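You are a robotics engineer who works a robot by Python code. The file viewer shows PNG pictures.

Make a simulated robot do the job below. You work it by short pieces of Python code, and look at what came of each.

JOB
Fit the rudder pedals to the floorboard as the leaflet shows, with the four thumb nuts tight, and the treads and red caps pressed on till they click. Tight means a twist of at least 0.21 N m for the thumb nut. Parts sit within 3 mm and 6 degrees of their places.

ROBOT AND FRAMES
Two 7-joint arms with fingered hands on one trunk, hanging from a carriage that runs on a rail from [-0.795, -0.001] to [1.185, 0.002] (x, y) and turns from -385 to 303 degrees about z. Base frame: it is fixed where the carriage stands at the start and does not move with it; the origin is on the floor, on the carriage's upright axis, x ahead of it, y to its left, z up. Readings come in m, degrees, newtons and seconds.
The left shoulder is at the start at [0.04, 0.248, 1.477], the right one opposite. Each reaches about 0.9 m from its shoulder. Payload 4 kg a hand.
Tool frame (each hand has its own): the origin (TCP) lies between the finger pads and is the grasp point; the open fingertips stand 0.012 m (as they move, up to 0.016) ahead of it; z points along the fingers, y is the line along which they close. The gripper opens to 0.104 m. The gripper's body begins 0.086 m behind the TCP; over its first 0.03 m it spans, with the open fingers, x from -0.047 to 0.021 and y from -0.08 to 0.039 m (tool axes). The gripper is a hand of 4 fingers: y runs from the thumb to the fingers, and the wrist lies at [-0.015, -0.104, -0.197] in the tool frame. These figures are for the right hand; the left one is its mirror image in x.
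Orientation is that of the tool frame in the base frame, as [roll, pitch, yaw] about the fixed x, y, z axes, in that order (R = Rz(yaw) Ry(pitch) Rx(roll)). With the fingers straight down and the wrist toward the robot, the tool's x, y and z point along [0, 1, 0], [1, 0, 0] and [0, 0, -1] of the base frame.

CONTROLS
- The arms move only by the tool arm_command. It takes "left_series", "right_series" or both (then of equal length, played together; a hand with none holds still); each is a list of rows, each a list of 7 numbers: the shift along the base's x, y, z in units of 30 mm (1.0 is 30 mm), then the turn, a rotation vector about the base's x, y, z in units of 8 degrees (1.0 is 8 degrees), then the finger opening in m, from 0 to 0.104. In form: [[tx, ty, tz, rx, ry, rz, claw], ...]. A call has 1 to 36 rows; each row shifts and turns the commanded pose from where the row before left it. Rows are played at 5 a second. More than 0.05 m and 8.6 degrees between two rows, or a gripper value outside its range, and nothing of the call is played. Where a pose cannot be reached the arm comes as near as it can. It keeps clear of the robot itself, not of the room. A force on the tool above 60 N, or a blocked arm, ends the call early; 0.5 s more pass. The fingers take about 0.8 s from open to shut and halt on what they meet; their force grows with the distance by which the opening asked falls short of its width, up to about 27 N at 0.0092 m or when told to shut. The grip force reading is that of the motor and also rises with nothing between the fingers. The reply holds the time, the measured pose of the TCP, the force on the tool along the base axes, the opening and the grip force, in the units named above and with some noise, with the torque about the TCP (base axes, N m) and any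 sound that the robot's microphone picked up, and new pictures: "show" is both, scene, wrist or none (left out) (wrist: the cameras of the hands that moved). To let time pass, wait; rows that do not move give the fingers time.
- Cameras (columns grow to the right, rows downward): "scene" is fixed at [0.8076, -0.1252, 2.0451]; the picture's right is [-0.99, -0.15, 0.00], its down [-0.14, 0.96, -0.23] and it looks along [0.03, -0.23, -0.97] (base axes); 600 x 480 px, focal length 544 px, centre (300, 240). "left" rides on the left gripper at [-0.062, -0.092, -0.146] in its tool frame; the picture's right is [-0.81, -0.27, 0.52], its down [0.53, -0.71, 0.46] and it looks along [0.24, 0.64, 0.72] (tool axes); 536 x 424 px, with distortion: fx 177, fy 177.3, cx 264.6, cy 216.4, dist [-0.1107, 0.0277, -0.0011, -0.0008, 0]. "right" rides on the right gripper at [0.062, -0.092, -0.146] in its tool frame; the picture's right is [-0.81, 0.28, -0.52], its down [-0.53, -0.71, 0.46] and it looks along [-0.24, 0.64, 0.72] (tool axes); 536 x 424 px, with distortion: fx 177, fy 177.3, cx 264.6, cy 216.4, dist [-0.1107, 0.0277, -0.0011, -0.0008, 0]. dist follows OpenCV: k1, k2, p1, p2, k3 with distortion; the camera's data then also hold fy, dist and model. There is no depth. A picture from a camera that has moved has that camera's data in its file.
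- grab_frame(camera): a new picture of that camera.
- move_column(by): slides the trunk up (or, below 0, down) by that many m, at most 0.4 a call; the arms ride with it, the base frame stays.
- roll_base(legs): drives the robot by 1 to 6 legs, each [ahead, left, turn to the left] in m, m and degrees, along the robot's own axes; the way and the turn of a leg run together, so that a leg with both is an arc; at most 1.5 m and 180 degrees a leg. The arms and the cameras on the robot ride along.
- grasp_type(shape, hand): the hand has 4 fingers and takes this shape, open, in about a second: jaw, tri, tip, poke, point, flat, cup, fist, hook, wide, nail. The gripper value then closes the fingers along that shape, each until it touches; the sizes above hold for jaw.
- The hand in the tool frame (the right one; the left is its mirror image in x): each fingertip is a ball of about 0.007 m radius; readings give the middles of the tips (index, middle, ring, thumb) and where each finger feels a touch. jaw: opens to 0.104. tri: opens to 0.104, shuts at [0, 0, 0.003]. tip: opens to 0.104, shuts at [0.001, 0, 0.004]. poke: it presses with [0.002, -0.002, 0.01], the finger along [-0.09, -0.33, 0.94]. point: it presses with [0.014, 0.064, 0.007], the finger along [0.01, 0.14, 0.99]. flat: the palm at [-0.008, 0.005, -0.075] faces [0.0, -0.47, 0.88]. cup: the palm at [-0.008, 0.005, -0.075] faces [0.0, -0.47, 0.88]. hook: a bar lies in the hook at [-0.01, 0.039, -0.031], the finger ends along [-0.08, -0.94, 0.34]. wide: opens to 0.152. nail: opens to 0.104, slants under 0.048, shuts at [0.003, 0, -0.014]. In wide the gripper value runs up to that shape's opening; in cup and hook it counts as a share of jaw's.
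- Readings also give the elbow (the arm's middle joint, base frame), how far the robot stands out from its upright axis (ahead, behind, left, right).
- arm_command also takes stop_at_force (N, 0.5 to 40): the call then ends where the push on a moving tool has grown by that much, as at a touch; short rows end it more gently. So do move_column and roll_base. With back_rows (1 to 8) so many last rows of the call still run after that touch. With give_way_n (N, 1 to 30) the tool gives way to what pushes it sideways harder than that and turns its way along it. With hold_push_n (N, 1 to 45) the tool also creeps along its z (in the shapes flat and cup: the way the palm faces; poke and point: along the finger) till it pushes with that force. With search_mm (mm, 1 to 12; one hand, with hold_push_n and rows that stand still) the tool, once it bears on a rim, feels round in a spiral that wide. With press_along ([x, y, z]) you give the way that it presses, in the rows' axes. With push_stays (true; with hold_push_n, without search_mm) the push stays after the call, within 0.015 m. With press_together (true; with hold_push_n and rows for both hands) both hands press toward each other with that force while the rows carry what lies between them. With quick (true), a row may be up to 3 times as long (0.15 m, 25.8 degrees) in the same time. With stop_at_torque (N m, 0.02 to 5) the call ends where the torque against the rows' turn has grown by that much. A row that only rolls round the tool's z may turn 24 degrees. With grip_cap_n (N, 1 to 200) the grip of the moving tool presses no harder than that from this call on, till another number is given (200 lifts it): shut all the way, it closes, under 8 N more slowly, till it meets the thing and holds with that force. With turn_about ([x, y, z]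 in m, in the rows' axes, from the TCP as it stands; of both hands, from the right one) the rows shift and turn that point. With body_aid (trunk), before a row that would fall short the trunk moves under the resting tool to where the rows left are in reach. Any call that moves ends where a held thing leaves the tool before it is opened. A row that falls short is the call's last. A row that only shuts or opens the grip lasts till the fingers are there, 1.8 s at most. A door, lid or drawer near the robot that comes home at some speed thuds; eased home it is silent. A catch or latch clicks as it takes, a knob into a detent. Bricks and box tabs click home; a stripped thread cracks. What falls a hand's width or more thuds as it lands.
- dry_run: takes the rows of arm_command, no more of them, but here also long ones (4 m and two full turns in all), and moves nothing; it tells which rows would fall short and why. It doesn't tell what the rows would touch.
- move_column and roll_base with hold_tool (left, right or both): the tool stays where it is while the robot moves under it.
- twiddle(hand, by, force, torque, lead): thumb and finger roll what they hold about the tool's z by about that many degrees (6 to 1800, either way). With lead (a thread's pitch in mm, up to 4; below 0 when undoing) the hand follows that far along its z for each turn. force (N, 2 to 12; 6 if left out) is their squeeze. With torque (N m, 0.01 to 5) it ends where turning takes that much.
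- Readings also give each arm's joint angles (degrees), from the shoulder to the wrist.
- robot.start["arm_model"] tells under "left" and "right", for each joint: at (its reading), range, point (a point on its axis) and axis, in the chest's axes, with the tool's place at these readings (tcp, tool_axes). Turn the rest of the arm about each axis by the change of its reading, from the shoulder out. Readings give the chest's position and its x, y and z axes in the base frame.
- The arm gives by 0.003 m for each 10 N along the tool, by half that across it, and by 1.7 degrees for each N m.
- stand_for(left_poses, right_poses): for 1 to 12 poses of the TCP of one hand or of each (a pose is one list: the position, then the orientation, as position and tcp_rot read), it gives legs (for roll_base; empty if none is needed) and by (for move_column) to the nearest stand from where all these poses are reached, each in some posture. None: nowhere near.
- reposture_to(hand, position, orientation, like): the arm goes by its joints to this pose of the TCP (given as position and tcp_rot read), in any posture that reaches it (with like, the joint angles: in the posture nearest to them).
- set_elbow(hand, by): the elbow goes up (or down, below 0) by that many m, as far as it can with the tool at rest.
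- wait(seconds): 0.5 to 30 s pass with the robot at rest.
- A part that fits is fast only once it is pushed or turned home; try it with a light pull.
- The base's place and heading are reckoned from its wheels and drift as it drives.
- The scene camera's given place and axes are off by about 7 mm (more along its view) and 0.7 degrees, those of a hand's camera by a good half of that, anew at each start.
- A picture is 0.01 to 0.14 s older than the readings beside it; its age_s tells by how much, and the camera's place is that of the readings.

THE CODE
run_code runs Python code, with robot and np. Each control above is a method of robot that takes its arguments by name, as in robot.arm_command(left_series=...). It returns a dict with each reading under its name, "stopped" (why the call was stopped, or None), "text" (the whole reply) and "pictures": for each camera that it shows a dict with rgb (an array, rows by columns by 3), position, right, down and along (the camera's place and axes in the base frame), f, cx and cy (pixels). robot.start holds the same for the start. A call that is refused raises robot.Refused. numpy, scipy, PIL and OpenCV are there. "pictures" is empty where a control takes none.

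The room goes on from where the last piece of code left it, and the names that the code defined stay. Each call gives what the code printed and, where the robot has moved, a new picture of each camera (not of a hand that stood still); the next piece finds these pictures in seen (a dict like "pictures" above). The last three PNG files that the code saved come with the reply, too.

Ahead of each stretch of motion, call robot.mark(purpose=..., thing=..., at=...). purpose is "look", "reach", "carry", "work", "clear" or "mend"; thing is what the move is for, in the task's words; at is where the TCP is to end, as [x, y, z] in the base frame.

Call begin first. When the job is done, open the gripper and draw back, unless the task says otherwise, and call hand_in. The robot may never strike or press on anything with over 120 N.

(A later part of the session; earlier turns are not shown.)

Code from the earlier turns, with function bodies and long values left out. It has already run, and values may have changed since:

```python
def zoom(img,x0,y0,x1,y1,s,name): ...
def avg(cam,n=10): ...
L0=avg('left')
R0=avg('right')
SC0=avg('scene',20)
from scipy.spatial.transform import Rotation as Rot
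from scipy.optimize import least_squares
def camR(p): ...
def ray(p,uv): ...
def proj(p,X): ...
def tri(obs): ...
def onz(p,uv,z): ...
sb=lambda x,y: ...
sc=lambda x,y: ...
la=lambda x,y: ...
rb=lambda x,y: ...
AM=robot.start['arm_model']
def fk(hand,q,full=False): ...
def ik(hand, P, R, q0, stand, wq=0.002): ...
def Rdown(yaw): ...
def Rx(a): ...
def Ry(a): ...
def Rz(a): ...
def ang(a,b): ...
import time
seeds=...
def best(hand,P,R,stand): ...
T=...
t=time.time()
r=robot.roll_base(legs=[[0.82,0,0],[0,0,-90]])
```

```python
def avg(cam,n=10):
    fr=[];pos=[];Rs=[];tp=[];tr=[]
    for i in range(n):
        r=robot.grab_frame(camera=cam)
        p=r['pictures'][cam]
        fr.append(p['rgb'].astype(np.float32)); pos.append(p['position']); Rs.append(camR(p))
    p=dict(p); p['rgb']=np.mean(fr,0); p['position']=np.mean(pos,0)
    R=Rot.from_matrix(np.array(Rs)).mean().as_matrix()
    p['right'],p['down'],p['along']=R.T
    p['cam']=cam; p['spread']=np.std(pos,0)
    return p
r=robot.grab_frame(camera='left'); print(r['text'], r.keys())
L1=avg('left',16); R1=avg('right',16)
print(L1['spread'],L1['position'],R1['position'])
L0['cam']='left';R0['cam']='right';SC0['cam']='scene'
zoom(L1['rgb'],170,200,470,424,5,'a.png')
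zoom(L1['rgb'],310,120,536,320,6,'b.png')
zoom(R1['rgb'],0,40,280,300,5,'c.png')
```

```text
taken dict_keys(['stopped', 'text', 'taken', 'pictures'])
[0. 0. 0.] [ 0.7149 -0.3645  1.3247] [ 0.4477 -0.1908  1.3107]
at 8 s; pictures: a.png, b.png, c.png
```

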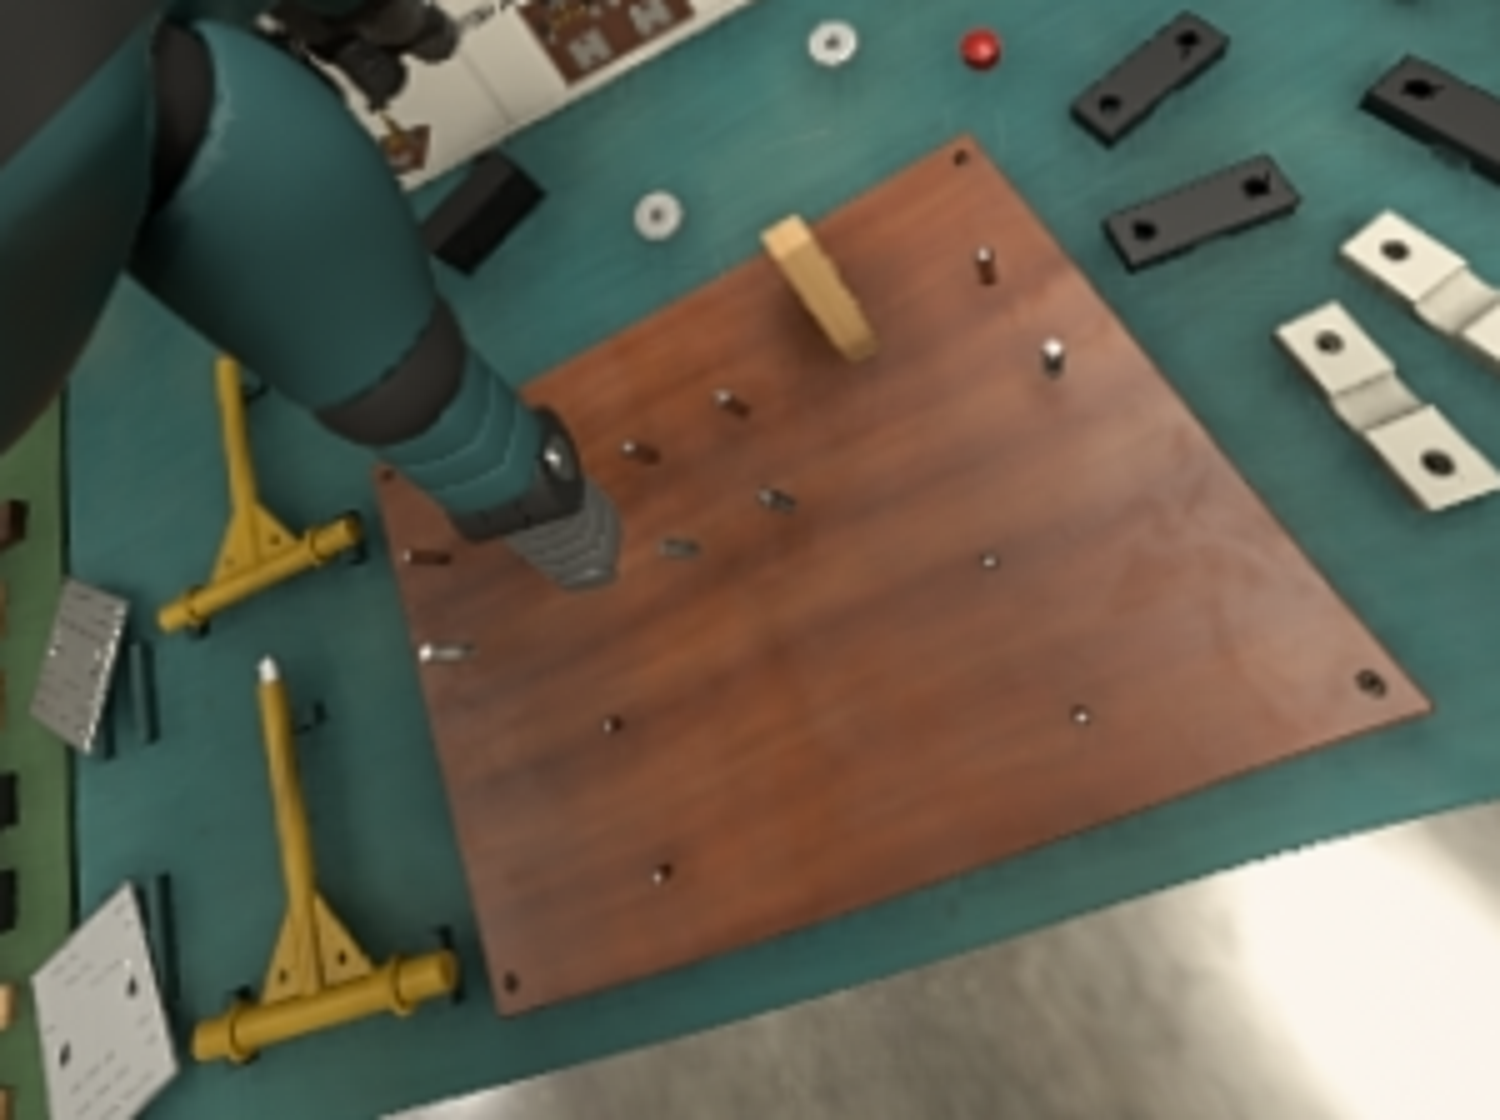

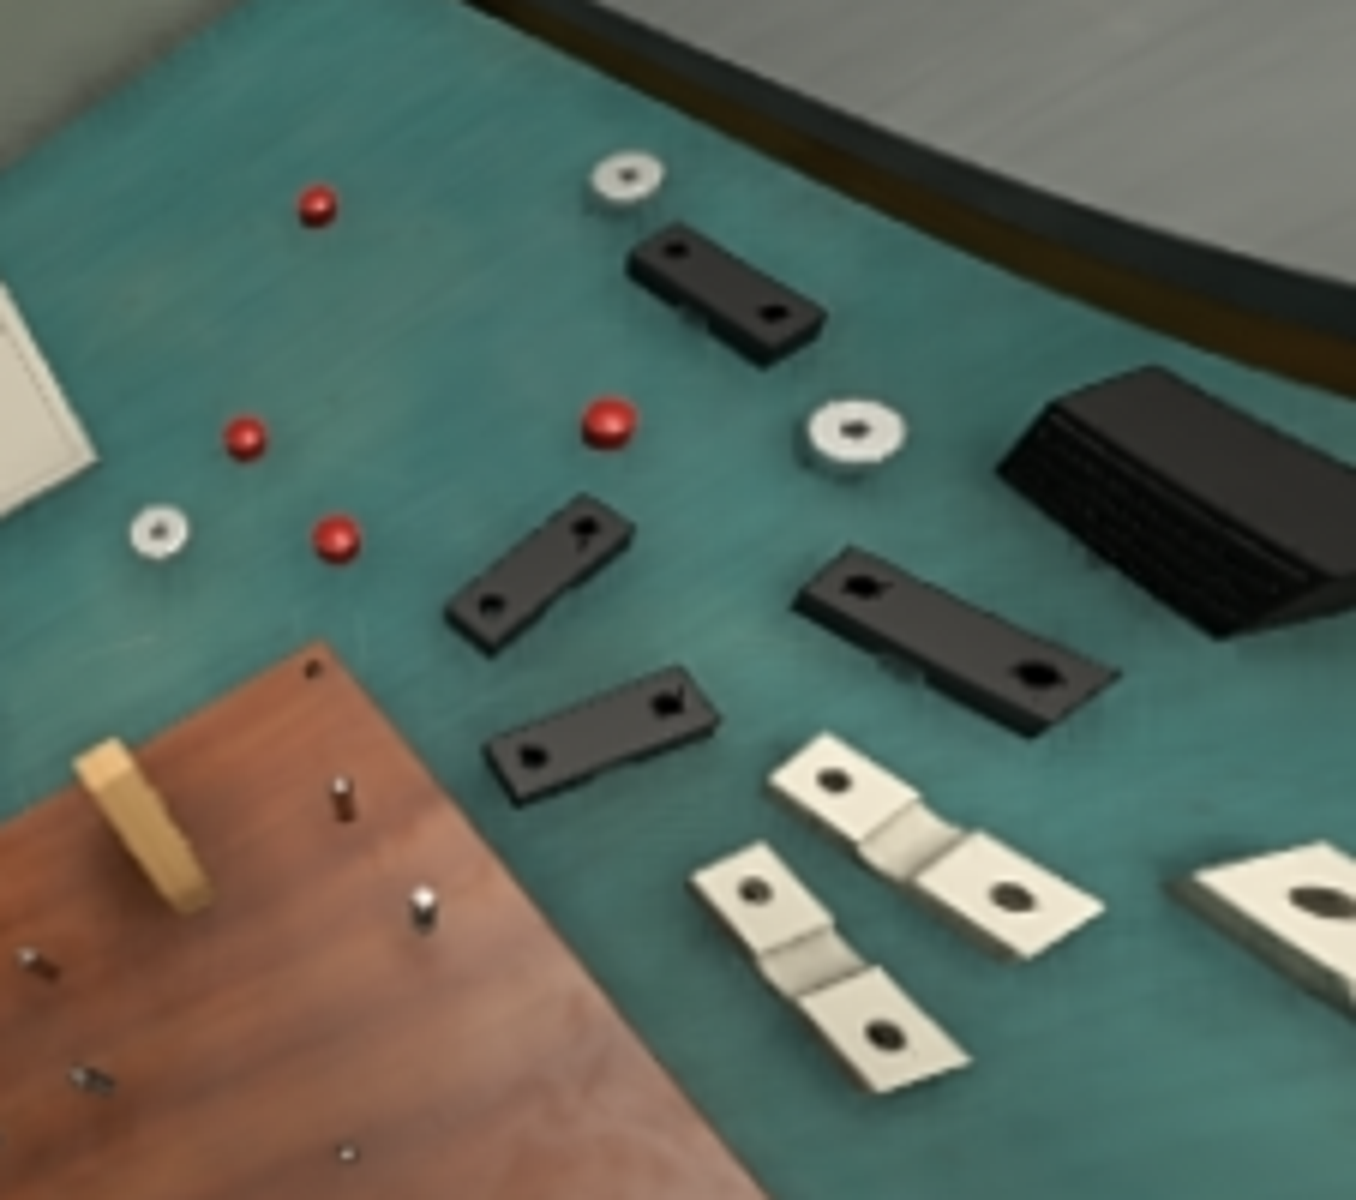

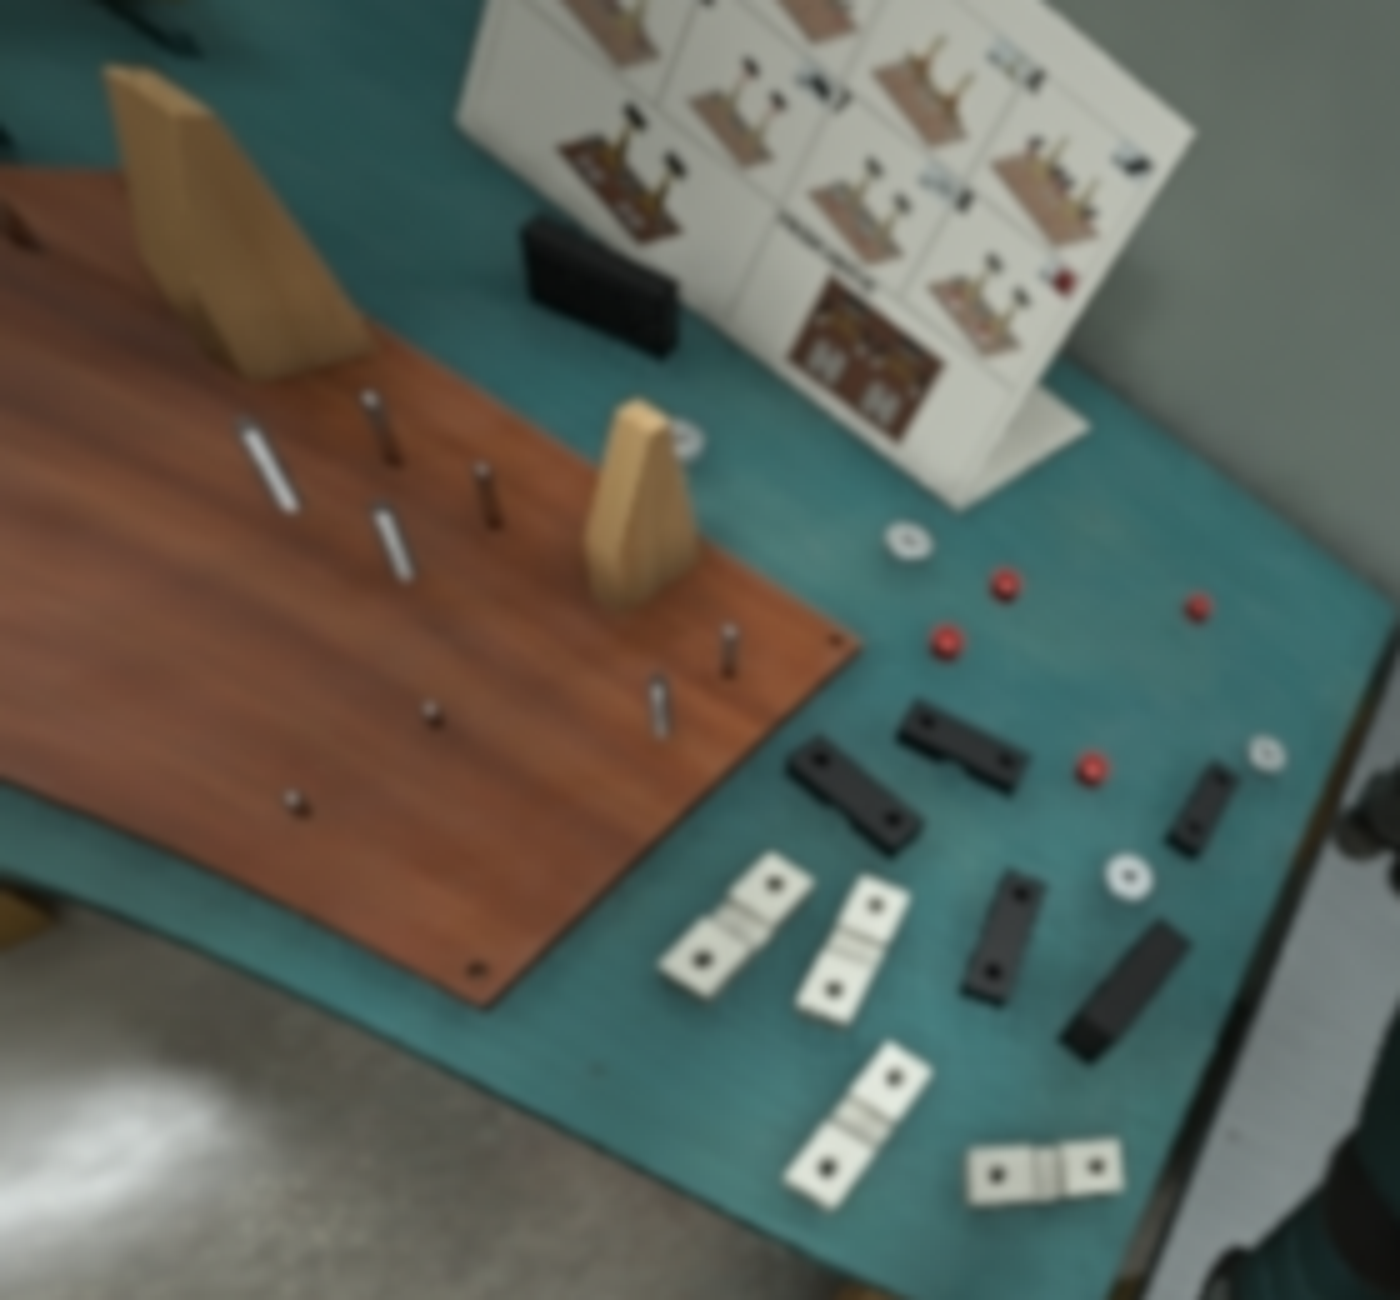

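```python
V={'S0':SC0,'L0':L0,'R0':R0,'L1':L1,'R1':R1}
for k in V: V[k]['epoch']=0 if k.endswith('0') else 1
OBS=[]
def add(view,f,d,sig=0.4):
    for k,xy in d.items():
        global OBS
        OBS=[o for o in OBS if not(o[0]==view and o[1]==k)]
        OBS.append((view,k,np.array(f(*xy),float),sig))
add('S0',sb,{'TR':(1361,413),'BR':(1307,852),'BL':(612,740),'TL':(699,310),'pinR1':(1157,671),'pinR2':(1141,781),'pinL1':(810,616),'pinL2':(790,725),
 's4f':(1305,574),'s4b':(1316,489),'s3f':(1050,536),'s3b':(1064,449),'s2f':(951,520),'s2b':(966,434),'s1f':(699,481),'s1b':(716,396),'stopR':(1211,381),'stopL':(845,326),'n1':(1104,268),
 'pAg1':(471,280),'pAg2':(541,291),'pBg1':(388,648),'pBg2':(460,660),'h2a':(70,609),'h2b':(182,591)},0.3)
add('S0',sc,{'n2':(93,256),'n3':(584,607),'n4':(700,295),'r1':(213,383),'r2':(230,237),'r3':(470,468),'r4':(494,75),
 'w1a':(224,815),'w1b':(205,925),'w2a':(329,790),'w2b':(337,903),'w3a':(440,971),'w3b':(422,1085),'w4a':(691,991),'w4b':(588,1036),
 'b1a':(182,643),'b1b':(291,677),'b2a':(259,525),'b2b':(371,527),'b3a':(469,700),'b3b':(484,811),'b4a':(649,387),'b4b':(641,490)},0.3)
add('L0',la,{'TR':(983,691),'BR':(548,961),'BL':(230,675),'TL':(488,492),'pinR1':(564,776),'pinR2':(475,835),'pinL1':(379,650),'pinL2':(311,698),'s4f':(752,737),'s4b':(841,687),'s3f':(565,634),'s3b':(637,590),'s2f':(509,603),'s2b':(574,563),'s1f':(386,542),'s1b':(443,503),'stopR':(797,483),'stopL':(531,408),'n2':(1197,530),'r1':(1227,657),'w1a':(823,933),'w1b':(726,986),'w2a':(945,971),'b1a':(917,818),'b1b':(1006,882),'b2a':(1121,768),'b2b':(1312,804),'b3a':(1246,987)},0.5)
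add('R0',rb,{'TR':(778,755),'BR':(413,505),'pinR1':(606,494),'pinR2':(521,437),'pinL1':(702,349),'pinL2':(634,298),'s4f':(677,580),'s4b':(745,637),'stopR':(876,522),'r1':(824,857),'r3':(734,1017),'n3':(603,1054),'w1a':(516,688),'w1b':(436,633),'w2a':(510,769),'w2b':(416,727),'w3a':(324,772),'w3b':(232,707),'w4a':(204,982),'w4b':(206,863),'b1a':(652,730),'b1b':(605,789),'b2a':(721,826),'b2b':(707,905),'b3a':(551,914),'b3b':(452,876),'b4b':(693,1149)},0.5)
add('L1',lambda x,y:(170+x/5,200+y/5),{'TR':(961,157),'BR':(1371,683),'BL':(511,982),'TL':(386,476),'pinR1':(988,560),'pinR2':(1081,716),'pinL1':(606,724),'pinL2':(657,876),'s4f':(1052,349),'s4b':(984,256),'s3f':(766,495),'s3b':(722,397),'s2f':(666,547),'s2b':(629,447),'s1f':(427,653),'s1b':(409,556),'stopR':(787,235),'n1':(658,215),'pBg1':(283,976),'pBg2':(343,958),'pAg1':(229,561),'pAg2':(276,539),'h2a':(65,1054),'h2b':(132,986)},0.4)
add('L1',lambda x,y:(310+x/6,120+y/6),{'n2':(159,531),'n3':(855,430),'n4':(627,176),'r1':(337,539),'r2':(245,438),'r3':(609,423),'r4':(317,206),'w1a':(754,890),'w1b':(885,1035),'w2a':(833,780),'w2b':(1012,898),'w3a':(1322,902),'b1a':(533,756),'b1b':(667,705),'b2a':(491,604),'b2b':(586,527),'b3a':(861,586),'b3b':(1038,675),'b4a':(676,250),'b4b':(774,313)},0.35)
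add('R1',lambda x,y:(x/5,40+y/5),{'TR':(835,640),'BR':(477,969),'pinR1':(429,709),'pinR2':(292,798),'s4f':(658,682),'s4b':(730,631),'s3f':(382,511),'s3b':(482,470),'s2f':(247,425),'s2b':(370,399),'stopR':(643,413),'n2':(909,540),'n3':(1129,877),'n4':(1267,753),'r1':(947,642),'r2':(1006,585),'r3':(1093,769),'r4':(1198,607),
'w1a':(774,884),'w1b':(703,959),'w2a':(876,905),'w2b':(834,989),'w3a':(894,1077),'w3b':(827,1167),'w4a':(1096,1166),'w4b':(997,1174),'b1a':(820,759),'b1b':(892,818),'b2a':(927,720),'b2b':(1006,760),'b3a':(1021,892),'b3b':(992,971),'b4a':(1219,779),'b4b':(1189,835)},0.4)
CAL={'scene':np.zeros(6),'left':np.zeros(6),'right':np.zeros(6),'odo':np.zeros(3)}
def corr(p,cal=None):
    cal=cal or CAL
    c=cal[p['cam']]; R=camR(p); pos=np.array(p['position'])+R@c[:3]; R=R@Rot.from_rotvec(c[3:]).as_matrix()
    if p.get('epoch',1)==0 and p['cam']!='scene':
        o=cal['odo']; Ro=Rot.from_rotvec([0,0,o[2]]).as_matrix(); pos=Ro@pos+np.array([o[0],o[1],0]); R=Ro@R
    q={k:p[k] for k in p if k not in('position','right','down','along')}
    q['position']=pos; q['right'],q['down'],q['along']=R.T
    return q
PT={}
GROUPS=[['TR','BR','BL','TL'],['pinR1','pinR2','pinL1','pinL2'],['s1f','s2f','s3f','s4f'],['s1b','s2b','s3b','s4b'],['stopR','stopL'],['n1','n2','n3','n4'],['r1','r2','r3','r4'],
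 ['w%d%s'%(i,s) for i in (1,2,3,4) for s in 'ab'],['b%d%s'%(i,s) for i in (1,2,3,4) for s in 'ab']]
EXTRA=[]
def BA(verbose=True):
    names=sorted({o[1] for o in OBS if sum(1 for q in OBS if q[1]==o[1])>=2})
    for n in names:
        if n not in PT: PT[n]=tri([(corr(V[o[0]]),o[2]) for o in OBS if o[1]==n])[0]
    idx={n:i for i,n in enumerate(names)}
    byv={}
    for o in OBS:
        if o[1] in idx: byv.setdefault(o[0],[]).append(o)
    byv={v:(np.array([idx[o[1]] for o in l]),np.array([o[2] for o in l]),np.array([o[3] for o in l])[:,None],[o[1] for o in l]) for v,l in byv.items()}
    def unpack(x): return {'scene':x[:6],'left':x[6:12],'right':x[12:18],'odo':x[18:21]},x[21:].reshape(-1,3)
    def res(x):
        cal,X=unpack(x); out=[]
        for v,(ii,uv,sg,_) in byv.items():
            out.append(((np.atleast_2d(proj(corr(V[v],cal),X[ii]))-uv)/sg).ravel())
        out+= [cal['scene']/np.array([.007,.007,.012,.012,.012,.012]),cal['left']/np.array([.003]*3+[.007]*3),cal['right']/np.array([.003]*3+[.007]*3),cal['odo']/np.array([.008,.004,.005])]
        for g in GROUPS:
            z=np.array([X[idx[n],2] for n in g if n in idx])
            if len(z)>1: out.append((z-z.mean())/0.0002)
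        for f in EXTRA: out.append(np.atleast_1d(f(lambda n:X[idx[n]],cal)))
        return np.concatenate(out)
    x0=np.r_[CAL['scene'],CAL['left'],CAL['right'],CAL['odo'],np.array([PT[n] for n in names]).ravel()]
    s=least_squares(res,x0,loss='soft_l1',f_scale=1.5,x_scale=0.001,max_nfev=30)
    cal,X=unpack(s.x); CAL.update(cal)
    for n in names: PT[n]=X[idx[n]]
    cov=np.linalg.pinv(s.jac.T@s.jac); sd=np.sqrt(np.diag(cov))
    if verbose:
        for i,k in enumerate(['scene','left','right']): print(k,np.round(CAL[k][:3]*1000,1),np.round(np.degrees(CAL[k][3:]),2),'sd',np.round(sd[6*i:6*i+3]*1000,1),np.round(np.degrees(sd[6*i+3:6*i+6]),2))
        print('odo',CAL['odo'])
        for v,(ii,uv,sg,nm) in byv.items():
            e=np.atleast_2d(proj(corr(V[v]),X[ii]))-uv
            print(v,'rms',np.sqrt((e**2).mean()).round(2),[(nm[j],e[j].round(1).tolist()) for j in range(len(e)) if np.abs(e[j]).max()>2.5*sg[j,0]])
    return {n:sd[21+3*i:24+3*i] for n,i in idx.items()}
sd=BA()
for n in sorted(PT): print(n,PT[n],np.round(sd[n]*1000,1))
```

```text
scene [-0.2  2.  -6.4] [ 0.07  0.07 -0.55] sd [4.5 4.2 8. ] [0.19 0.19 0.27]
left [-1.2  0.8 -4.2] [0.16 0.19 0.3 ] sd [2.5 2.2 3.5] [0.17 0.16 0.21]
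right [ 0.  -0.5  9.6] [-0.32  0.29 -0.29] sd [2.3 2.4 3.5] [0.19 0.17 0.23]
odo [0.0016 0.0001 0.0015]
S0 rms 0.08 []
L0 rms 0.26 []
R0 rms 0.3 []
L1 rms 0.15 []
R1 rms 0.26 [('b4b', [0.8, -1.4])]
BL [ 1.0299 -0.2967  0.8369] [5.3 3.4 6.5]
BR [ 0.6346 -0.2959  0.8369] [2.1 2.5 6.5]
TL [ 1.0297 -0.5577  0.8369] [5.4 4.7 6.5]
TR [ 0.6341 -0.5566  0.8369] [2.4 4.  6.5]
b1a [ 0.5885 -0.4758  0.8425] [2.1 3.3 6.4]
b1b [ 0.5374 -0.4677  0.8425] [2.1 3.3 6.4]
b2a [ 0.5593 -0.538   0.8425] [2.2 3.8 6.4]
b2b [ 0.5082 -0.5451  0.8425] [2.3 3.8 6.4]
b3a [ 0.4558 -0.4702  0.8425] [2.4 3.3 6.4]
b3b [ 0.4452 -0.4191  0.8425] [2.4 3.  6.4]
b4a [ 0.3849 -0.6344  0.8425] [3.1 4.7 6.4]
b4b [ 0.3851 -0.5826  0.8425] [3.  4.3 6.4]
h2a [ 1.3505 -0.3219  0.8385] [8.8 4.6 6.9]
h2b [ 1.2895 -0.3422  0.8393] [8.1 4.4 6.9]
n1 [ 0.7961 -0.6213  0.8396] [3.4 4.8 6.6]
n2 [ 0.6508 -0.66    0.8396] [2.7 4.9 6.6]
n3 [ 0.4062 -0.5231  0.8396] [2.8 3.8 6.6]
n4 [ 0.3631 -0.686   0.8396] [3.4 5.2 6.6]
pAg1 [ 1.1643 -0.5523  0.8448] [6.9 5.1 7.2]
pAg2 [ 1.1226 -0.5526  0.8429] [6.4 5.  7.3]
pBg1 [ 1.1636 -0.3268  0.8467] [6.7 3.9 6.8]
pBg2 [ 1.1223 -0.3266  0.8452] [6.3 3.8 6.8]
pinL1 [ 0.9315 -0.3831  0.8474] [4.3 3.3 6.4]
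pinL2 [ 0.9316 -0.3192  0.8475] [4.3 3.1 6.4]
pinR1 [ 0.7322 -0.3827  0.8474] [2.6 2.9 6.4]
pinR2 [ 0.7322 -0.3189  0.8474] [2.6 2.6 6.4]
r1 [ 0.5865 -0.6073  0.834 ] [2.4 4.4 6.6]
r2 [ 0.5862 -0.6826  0.834 ] [2.6 5.1 6.6]
r3 [ 0.4624 -0.5844  0.834 ] [2.6 4.2 6.6]
r4 [ 0.4678 -0.7873  0.834 ] [3.2 6.1 6.6]
s1b [ 1.0032 -0.4948  0.8751] [5.1 4.1 6.2]
s1f [ 1.003  -0.4428  0.879 ] [5.  3.8 6.1]
s2b [ 0.8593 -0.4947  0.8751] [3.7 3.8 6.2]
s2f [ 0.8596 -0.4428  0.8791] [3.7 3.4 6.1]
s3b [ 0.8032 -0.495   0.8751] [3.2 3.7 6.2]
s3f [ 0.8034 -0.4428  0.879 ] [3.2 3.3 6.1]
s4b [ 0.6597 -0.4942  0.8751] [2.3 3.5 6.2]
s4f [ 0.6604 -0.4429  0.8791] [2.3 3.1 6.1]
stopL [ 0.9296 -0.5211  0.9498] [4.3 4.1 5.5]
stopR [ 0.7313 -0.5215  0.9498] [2.7 3.7 5.5]
w1a [ 0.5614 -0.3991  0.842 ] [2.  2.8 6.4]
w1b [ 0.564  -0.3474  0.842 ] [2.  2.6 6.4]
w2a [ 0.5153 -0.418   0.8419] [2.1 2.9 6.4]
w2b [ 0.5066 -0.3668  0.8419] [2.1 2.7 6.4]
w3a [ 0.4584 -0.3435  0.8419] [2.3 2.6 6.4]
w3b [ 0.4617 -0.2915  0.842 ] [2.3 2.5 6.4]
w4a [ 0.3465 -0.352   0.8419] [3.1 2.8 6.4]
w4b [ 0.3906 -0.3247  0.842 ] [2.8 2.6 6.4]
at 8 s; pictures: none, as the robot has not moved
```

```python
stand=(0.8235,-90.2,1.29)
def rep(hand,n,P,R,stand=stand):
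    q,e,mg,el=best(hand,P,R,stand); return f"{n}:{'X%.0f'%(e*1000) if e>0.002 else '%.0f'%mg}"
for yaw in (-90,90):
  for al in (-15,0,15,30):
    R0_=Rx(al)@Rdown(yaw); R1_=Rx(-70)@R0_
    s=0.075
    print(yaw,al,rep('left','pickA',[1.143,-0.538-s,0.845],R0_),rep('left','pickB',[1.143,-0.314-s,0.845],R0_),
      rep('left','putL',[0.931,-0.469-s*0.34,0.853+s*0.94],R1_),rep('left','putR',[0.7315,-0.469-s*0.34,0.853+s*0.94],R1_),rep('left','via',[0.85,-0.42,0.98],R1_))
for z in (0.835,0.9,0.93,0.96):
    print(z,[rep('right',n,[x,y,z],Rdown(yw)) for n,x,y,yw in [('w1',0.563,-0.373,-3),('w2',0.511,-0.392,10),('w3',0.46,-0.317,-4),('w4',0.369,-0.338,-58),('s1',1.003,-0.468,0),('v',0.73,-0.40,0),('v2',0.93,-0.40,0),('v3',0.93,-0.40,20)]])
```

```text
-90 -15 pickA:45 pickB:34 putL:31 putR:40 via:16
-90 0 pickA:33 pickB:42 putL:25 putR:39 via:11
-90 15 pickA:X25 pickB:37 putL:23 putR:37 via:9
-90 30 pickA:X66 pickB:28 putL:25 putR:39 via:11
90 -15 pickA:23 pickB:22 putL:23 putR:4 via:17
90 0 pickA:19 pickB:13 putL:15 putR:1 via:15
90 15 pickA:16 pickB:7 putL:17 putR:1 via:10
90 30 pickA:X26 pickB:3 putL:13 putR:X5 via:5
0.835 ['w1:15', 'w2:20', 'w3:12', 'w4:19', 's1:14', 'v:24', 'v2:23', 'v3:29']
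0.9 ['w1:6', 'w2:12', 'w3:3', 'w4:11', 's1:16', 'v:16', 'v2:20', 'v3:29']
0.93 ['w1:2', 'w2:9', 'w3:X11', 'w4:8', 's1:16', 'v:12', 'v2:17', 'v3:25']
0.96 ['w1:X13', 'w2:6', 'w3:X37', 'w4:5', 's1:17', 'v:10', 'v2:13', 'v3:21']
at 8 s; pictures: none, as the robot has not moved
```

```python
for cz in (1.32,1.35,1.38):
    st=(0.8235,-90.2,cz)
    for z in (0.835,0.9,0.96):
        print(cz,z,[rep('right',n,[x,y,z],Rdown(yw),st) for n,x,y,yw in [('w1',0.563,-0.373,-3),('w3',0.46,-0.317,-4),('w4',0.369,-0.338,-58),('s1',1.003,-0.468,0),('s2',0.86,-0.468,0),('v',0.73,-0.40,0)]], rep('left','pA',[1.143,-0.61,z],Rdown(-90),st),rep('left','pB',[1.143,-0.39,z+0.05],Rdown(-90),st))
```

```text
1.32 0.835 ['w1:19', 'w3:17', 'w4:24', 's1:13', 's2:30', 'v:28'] pA:21 pB:41
1.32 0.9 ['w1:10', 'w3:7', 'w4:14', 's1:15', 's2:29', 'v:19'] pA:33 pB:34
1.32 0.96 ['w1:2', 'w3:X11', 'w4:8', 's1:16', 's2:21', 'v:12'] pA:31 pB:30
1.35 0.835 ['w1:24', 'w3:22', 'w4:28', 's1:11', 's2:30', 'v:32'] pA:X9 pB:45
1.35 0.9 ['w1:14', 'w3:12', 'w4:18', 's1:14', 's2:30', 'v:23'] pA:34 pB:37
1.35 0.96 ['w1:6', 'w3:3', 'w4:11', 's1:16', 's2:25', 'v:16'] pA:32 pB:32
1.38 0.835 ['w1:29', 'w3:27', 'w4:33', 's1:9', 's2:30', 'v:37'] pA:X21 pB:49
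1.38 0.9 ['w1:18', 'w3:16', 'w4:23', 's1:13', 's2:30', 'v:27'] pA:24 pB:40
1.38 0.96 ['w1:10', 'w3:7', 'w4:14', 's1:15', 's2:29', 'v:19'] pA:33 pB:34
at 8 s; pictures: none, as the robot has not moved
```

```python
from scipy.spatial.transform import Slerp
MOUNT={}
for hand,p in (('left',L0),('right',R0)):
    Rt=np.array(AM[hand]['tool_axes']).T; Rt=Rot.from_matrix(Rt).as_matrix()
    Rm=Rot.from_matrix(Rt.T@camR(p)).as_matrix()
    MOUNT[hand]=(np.array([0.062 if hand=='right' else -0.062,-0.092,-0.146]),Rm)
def tcp_of(p):
    t,Rm=MOUNT[p['cam']]; R=Rot.from_matrix(camR(p)@Rm.T).as_matrix()
    return np.array(p['position'])-R@t,R
def pose(hand):
    p=dict(robot.grab_frame(camera=hand)['pictures'][hand]); p['cam']=hand
    return tcp_of(p)
def rpy(R): return Rot.from_matrix(R).as_euler('xyz',degrees=True).round(2)
OPEN={'left':0.104,'right':0.104}
def plan(P0,R0,o0,wps,v=0.04,w=7.5,blend=0.04,ramp=2.0,n=None):
    # wps: list of (P,R or None,opening or None); v: m per row, w: degrees per row
    Ps=[np.array(P0,float)];Rs=[R0];Os=[]
    o=o0
    for P,R,op in wps:
        Ps.append(np.array(P,float)); Rs.append(Rs[-1] if R is None else R); o=o if op is None else op; Os.append(o)
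    Ps=np.array(Ps); RR=Rot.from_matrix(np.array(Rs))
    L=np.array([max(np.linalg.norm(Ps[i+1]-Ps[i])/v,np.degrees((RR[i+1]*RR[i].inv()).magnitude())/w,1e-3) for i in range(len(wps))])
    S=np.r_[0,np.cumsum(L)]; sl=Slerp(S,RR); tot=S[-1]
    def lin(s): 
        s=min(max(s,0),tot); return np.array([np.interp(s,S,Ps[:,k]) for k in range(3)]),sl(s)
    def at(s):
        for i in range(1,len(S)-1):
            b=min(blend/v,L[i-1]/2,L[i]/2)
            if abs(s-S[i])<b:
                u=(s-S[i]+b)/(2*b); (p0,r0),(p2,r2)=lin(S[i]-b),lin(S[i]+b)
                rv=(1-u)**2*(r0*RR[i].inv()).as_rotvec()+u*u*(r2*RR[i].inv()).as_rotvec()
                return (1-u)**2*p0+2*u*(1-u)*Ps[i]+u*u*p2,Rot.from_rotvec(rv)*RR[i]
        return lin(s)
    N=n or max(2,int(np.ceil(tot+ramp)))
    k=np.arange(N)+0.5; wt=np.minimum(1,np.minimum(k,N-k)/max(ramp,1e-6)); ss=np.cumsum(wt)/wt.sum()*tot
    rows=[];pp,rr=Ps[0],RR[0];sp=0
    for s in ss:
        p,r_=at(s); seg=min(np.searchsorted(S,(s+sp)/2)-1,len(Os)-1)
        rows.append(list((p-pp)/0.03)+list(np.degrees((r_*rr.inv()).as_rotvec())/8)+[Os[max(seg,0)]]); pp,rr,sp=p,r_,s
    return [[float(a) for a in r_] for r_ in rows]
def brief(r,hands=('right',)):
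    s=f"t={r.get('time')} stopped={r['stopped']}"
    for h in hands:
        s+=f"\n {h}: pos {r[h+'_position']} rot {r[h+'_tcp_rot']} F {r[h+'_force']} T {r[h+'_torque']} open {r[h+'_opening']} grip {r[h+'_gripper_force']} q {r[h+'_joint angles']}"
    known=('time','left_position','left_tcp_rot','left_force','left_torque','left_opening','left_gripper_force','left_shape','left_fingertips','left_joint angles','left_elbow','trunk travel left (down, up)','robot x, y, heading','stands out','chest axes','chest position')
    for line in r['text'].split('\n'):
        key=line.split(':')[0].replace('right_','left_')
        if key not in known: s+='\n   '+line
    s+=f"\n chest z {r['chest position'][2]}"
    print(s)
LAST={}
def go(hand,wps,v=0.04,w=7.5,blend=0.04,ramp=2.0,still=0,dry=False,quiet=False,**kw):
    P0,R0_=pose(hand)
    rows=plan(P0,R0_,OPEN[hand],wps,v,w,blend,ramp)
    rows+=[[0,0,0,0,0,0,rows[-1][6]]]*still
    if dry:
        print(len(rows),robot.dry_run(**{hand+'_series':rows})['text']); return
    r=robot.arm_command(**{hand+'_series':rows},**kw); OPEN[hand]=rows[-1][6]; LAST['r']=r
    if not quiet: brief(r,(hand,))
    return r
def go2(wl,wr,v=0.04,w=7.5,blend=0.04,ramp=2.0,dry=False,**kw):
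    pl,pr=pose('left'),pose('right')
    n=max(len(plan(*pl,OPEN['left'],wl,v,w,blend,ramp)),len(plan(*pr,OPEN['right'],wr,v,w,blend,ramp)))
    a=plan(*pl,OPEN['left'],wl,v,w,blend,ramp,n); b=plan(*pr,OPEN['right'],wr,v,w,blend,ramp,n)
    if dry:
        print(n,robot.dry_run(left_series=a,right_series=b)['text']); return
    r=robot.arm_command(left_series=a,right_series=b,**kw); OPEN['left']=a[-1][6]; OPEN['right']=b[-1][6]; LAST['r']=r
    brief(r,('left','right')); return r
print([(pose(h)[0],rpy(pose(h)[1])) for h in ('left','right')])
robot.mark(purpose='reach',thing='first white saddle block',at=[0.563,-0.373,0.835])
r=robot.move_column(by=-0.127); brief(r,('left','right'))
r=robot.grasp_type(shape='tri',hand='right'); print(r['right_fingertips'],r['right_opening'])
V['L2']=avg('left'); V['R2']=avg('right')
go2([([1.143,-0.39,1.0],Rdown(-90),0.05)],[([0.563,-0.373,0.93],Rdown(-3),0.104)],dry=True)
```

```text
[(array([ 0.7767, -0.4565,  1.1786]), array([-179.93,   -0.04,   -0.21])), (array([ 0.3855, -0.2827,  1.1647]), array([179.98,  -0.02,  -0.13]))]
t=10.2 stopped=None
 left: pos [0.7765, -0.4551, 1.0525] rot [179.9, 0.1, -0.1] F [0.3, -0.4, -0.3] T [-0.01, 0.01, 0.0] open 0.1036 grip 0.1 q [31.8, 5.2, -54.7, 111.6, -1.3, -104.4, 54.5]
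 right: pos [0.3854, -0.2835, 1.0384] rot [-180.0, 0.0, -0.1] F [0.4, -0.2, -0.5] T [-0.03, 0.01, -0.03] open 0.1036 grip 0.0 q [-47.1, 24.7, 47.4, 143.2, 53.2, -71.9, -4.1]
 chest z 1.3502
[[0.0089, 0.0576, 0.0032], [-0.0087, 0.0588, 0.0041], [-0.0246, -0.0069, -0.0508], [0.0002, -0.0597, 0.002]] 0.1021
14 every row is in reach
left fingertips at the last pose, as now bent (base frame): [[1.084, -0.384, 0.997], [1.083, -0.401, 0.996], [1.082, -0.418, 1.0], [1.201, -0.39, 0.998]]
right fingertips at the last pose, as now bent (base frame): [[0.569, -0.431, 0.927], [0.551, -0.431, 0.926], [0.538, -0.364, 0.981], [0.566, -0.314, 0.928]]
at 11 s; pictures: scene, right, left
```

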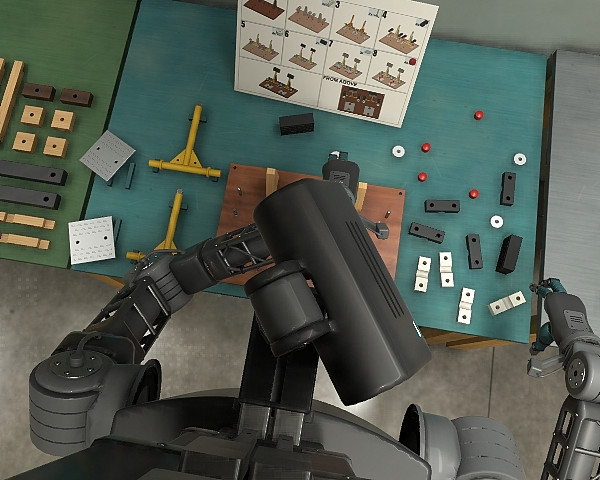

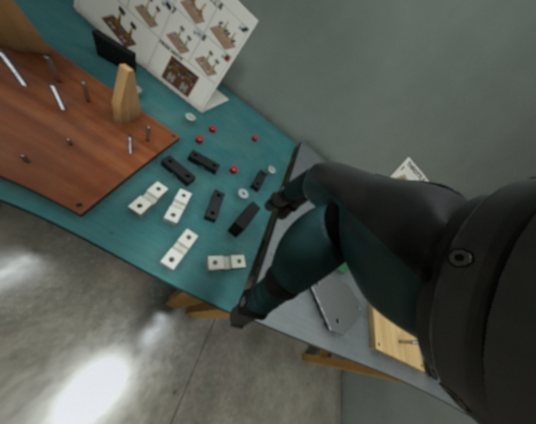

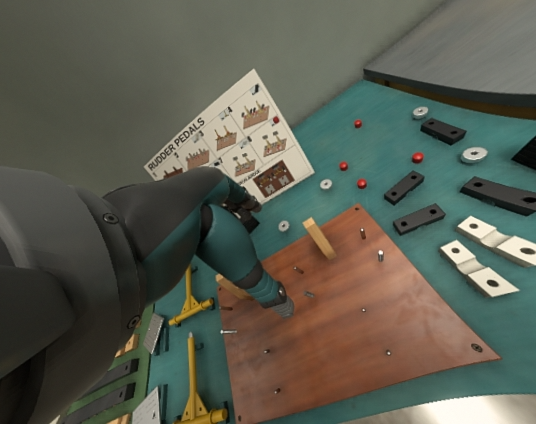

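```python
go2([([1.21,-0.40,1.02],Rdown(-90),0.05)],[([0.563,-0.373,0.90],Rdown(-3),0.104)])
V['L3']=avg('left'); V['R3']=avg('right')
zoom(V['R3']['rgb'],60,100,330,340,5,'a.png')
zoom(V['L3']['rgb'],200,120,536,424,4,'b.png')
```

```text
t=14.7 stopped=None
 left: pos [1.2089, -0.3986, 1.02] rot [-180.0, 0.1, -89.7] F [-0.6, 0.3, -0.9] T [0.01, -0.03, -0.03] open 0.0487 grip 0.0 q [2.9, 77.6, -14.6, 103.9, 112.0, -73.3, -80.8]
 right: pos [0.5638, -0.3739, 0.9001] rot [179.7, 0.0, -2.7] F [-0.1, -1.0, 0.9] T [-0.02, 0.0, -0.03] open 0.1021 grip 0.0 q [-27.0, 14.8, -2.0, 129.9, 3.3, -65.3, 14.9]
   left joints allow a turn about the tool's z of: [120.0, -90.0]
   right joints allow a turn about the tool's z of: [40.0, -240.0]
 chest z 1.3502
at 15 s; pictures: scene, right, left, a.png, b.png
```

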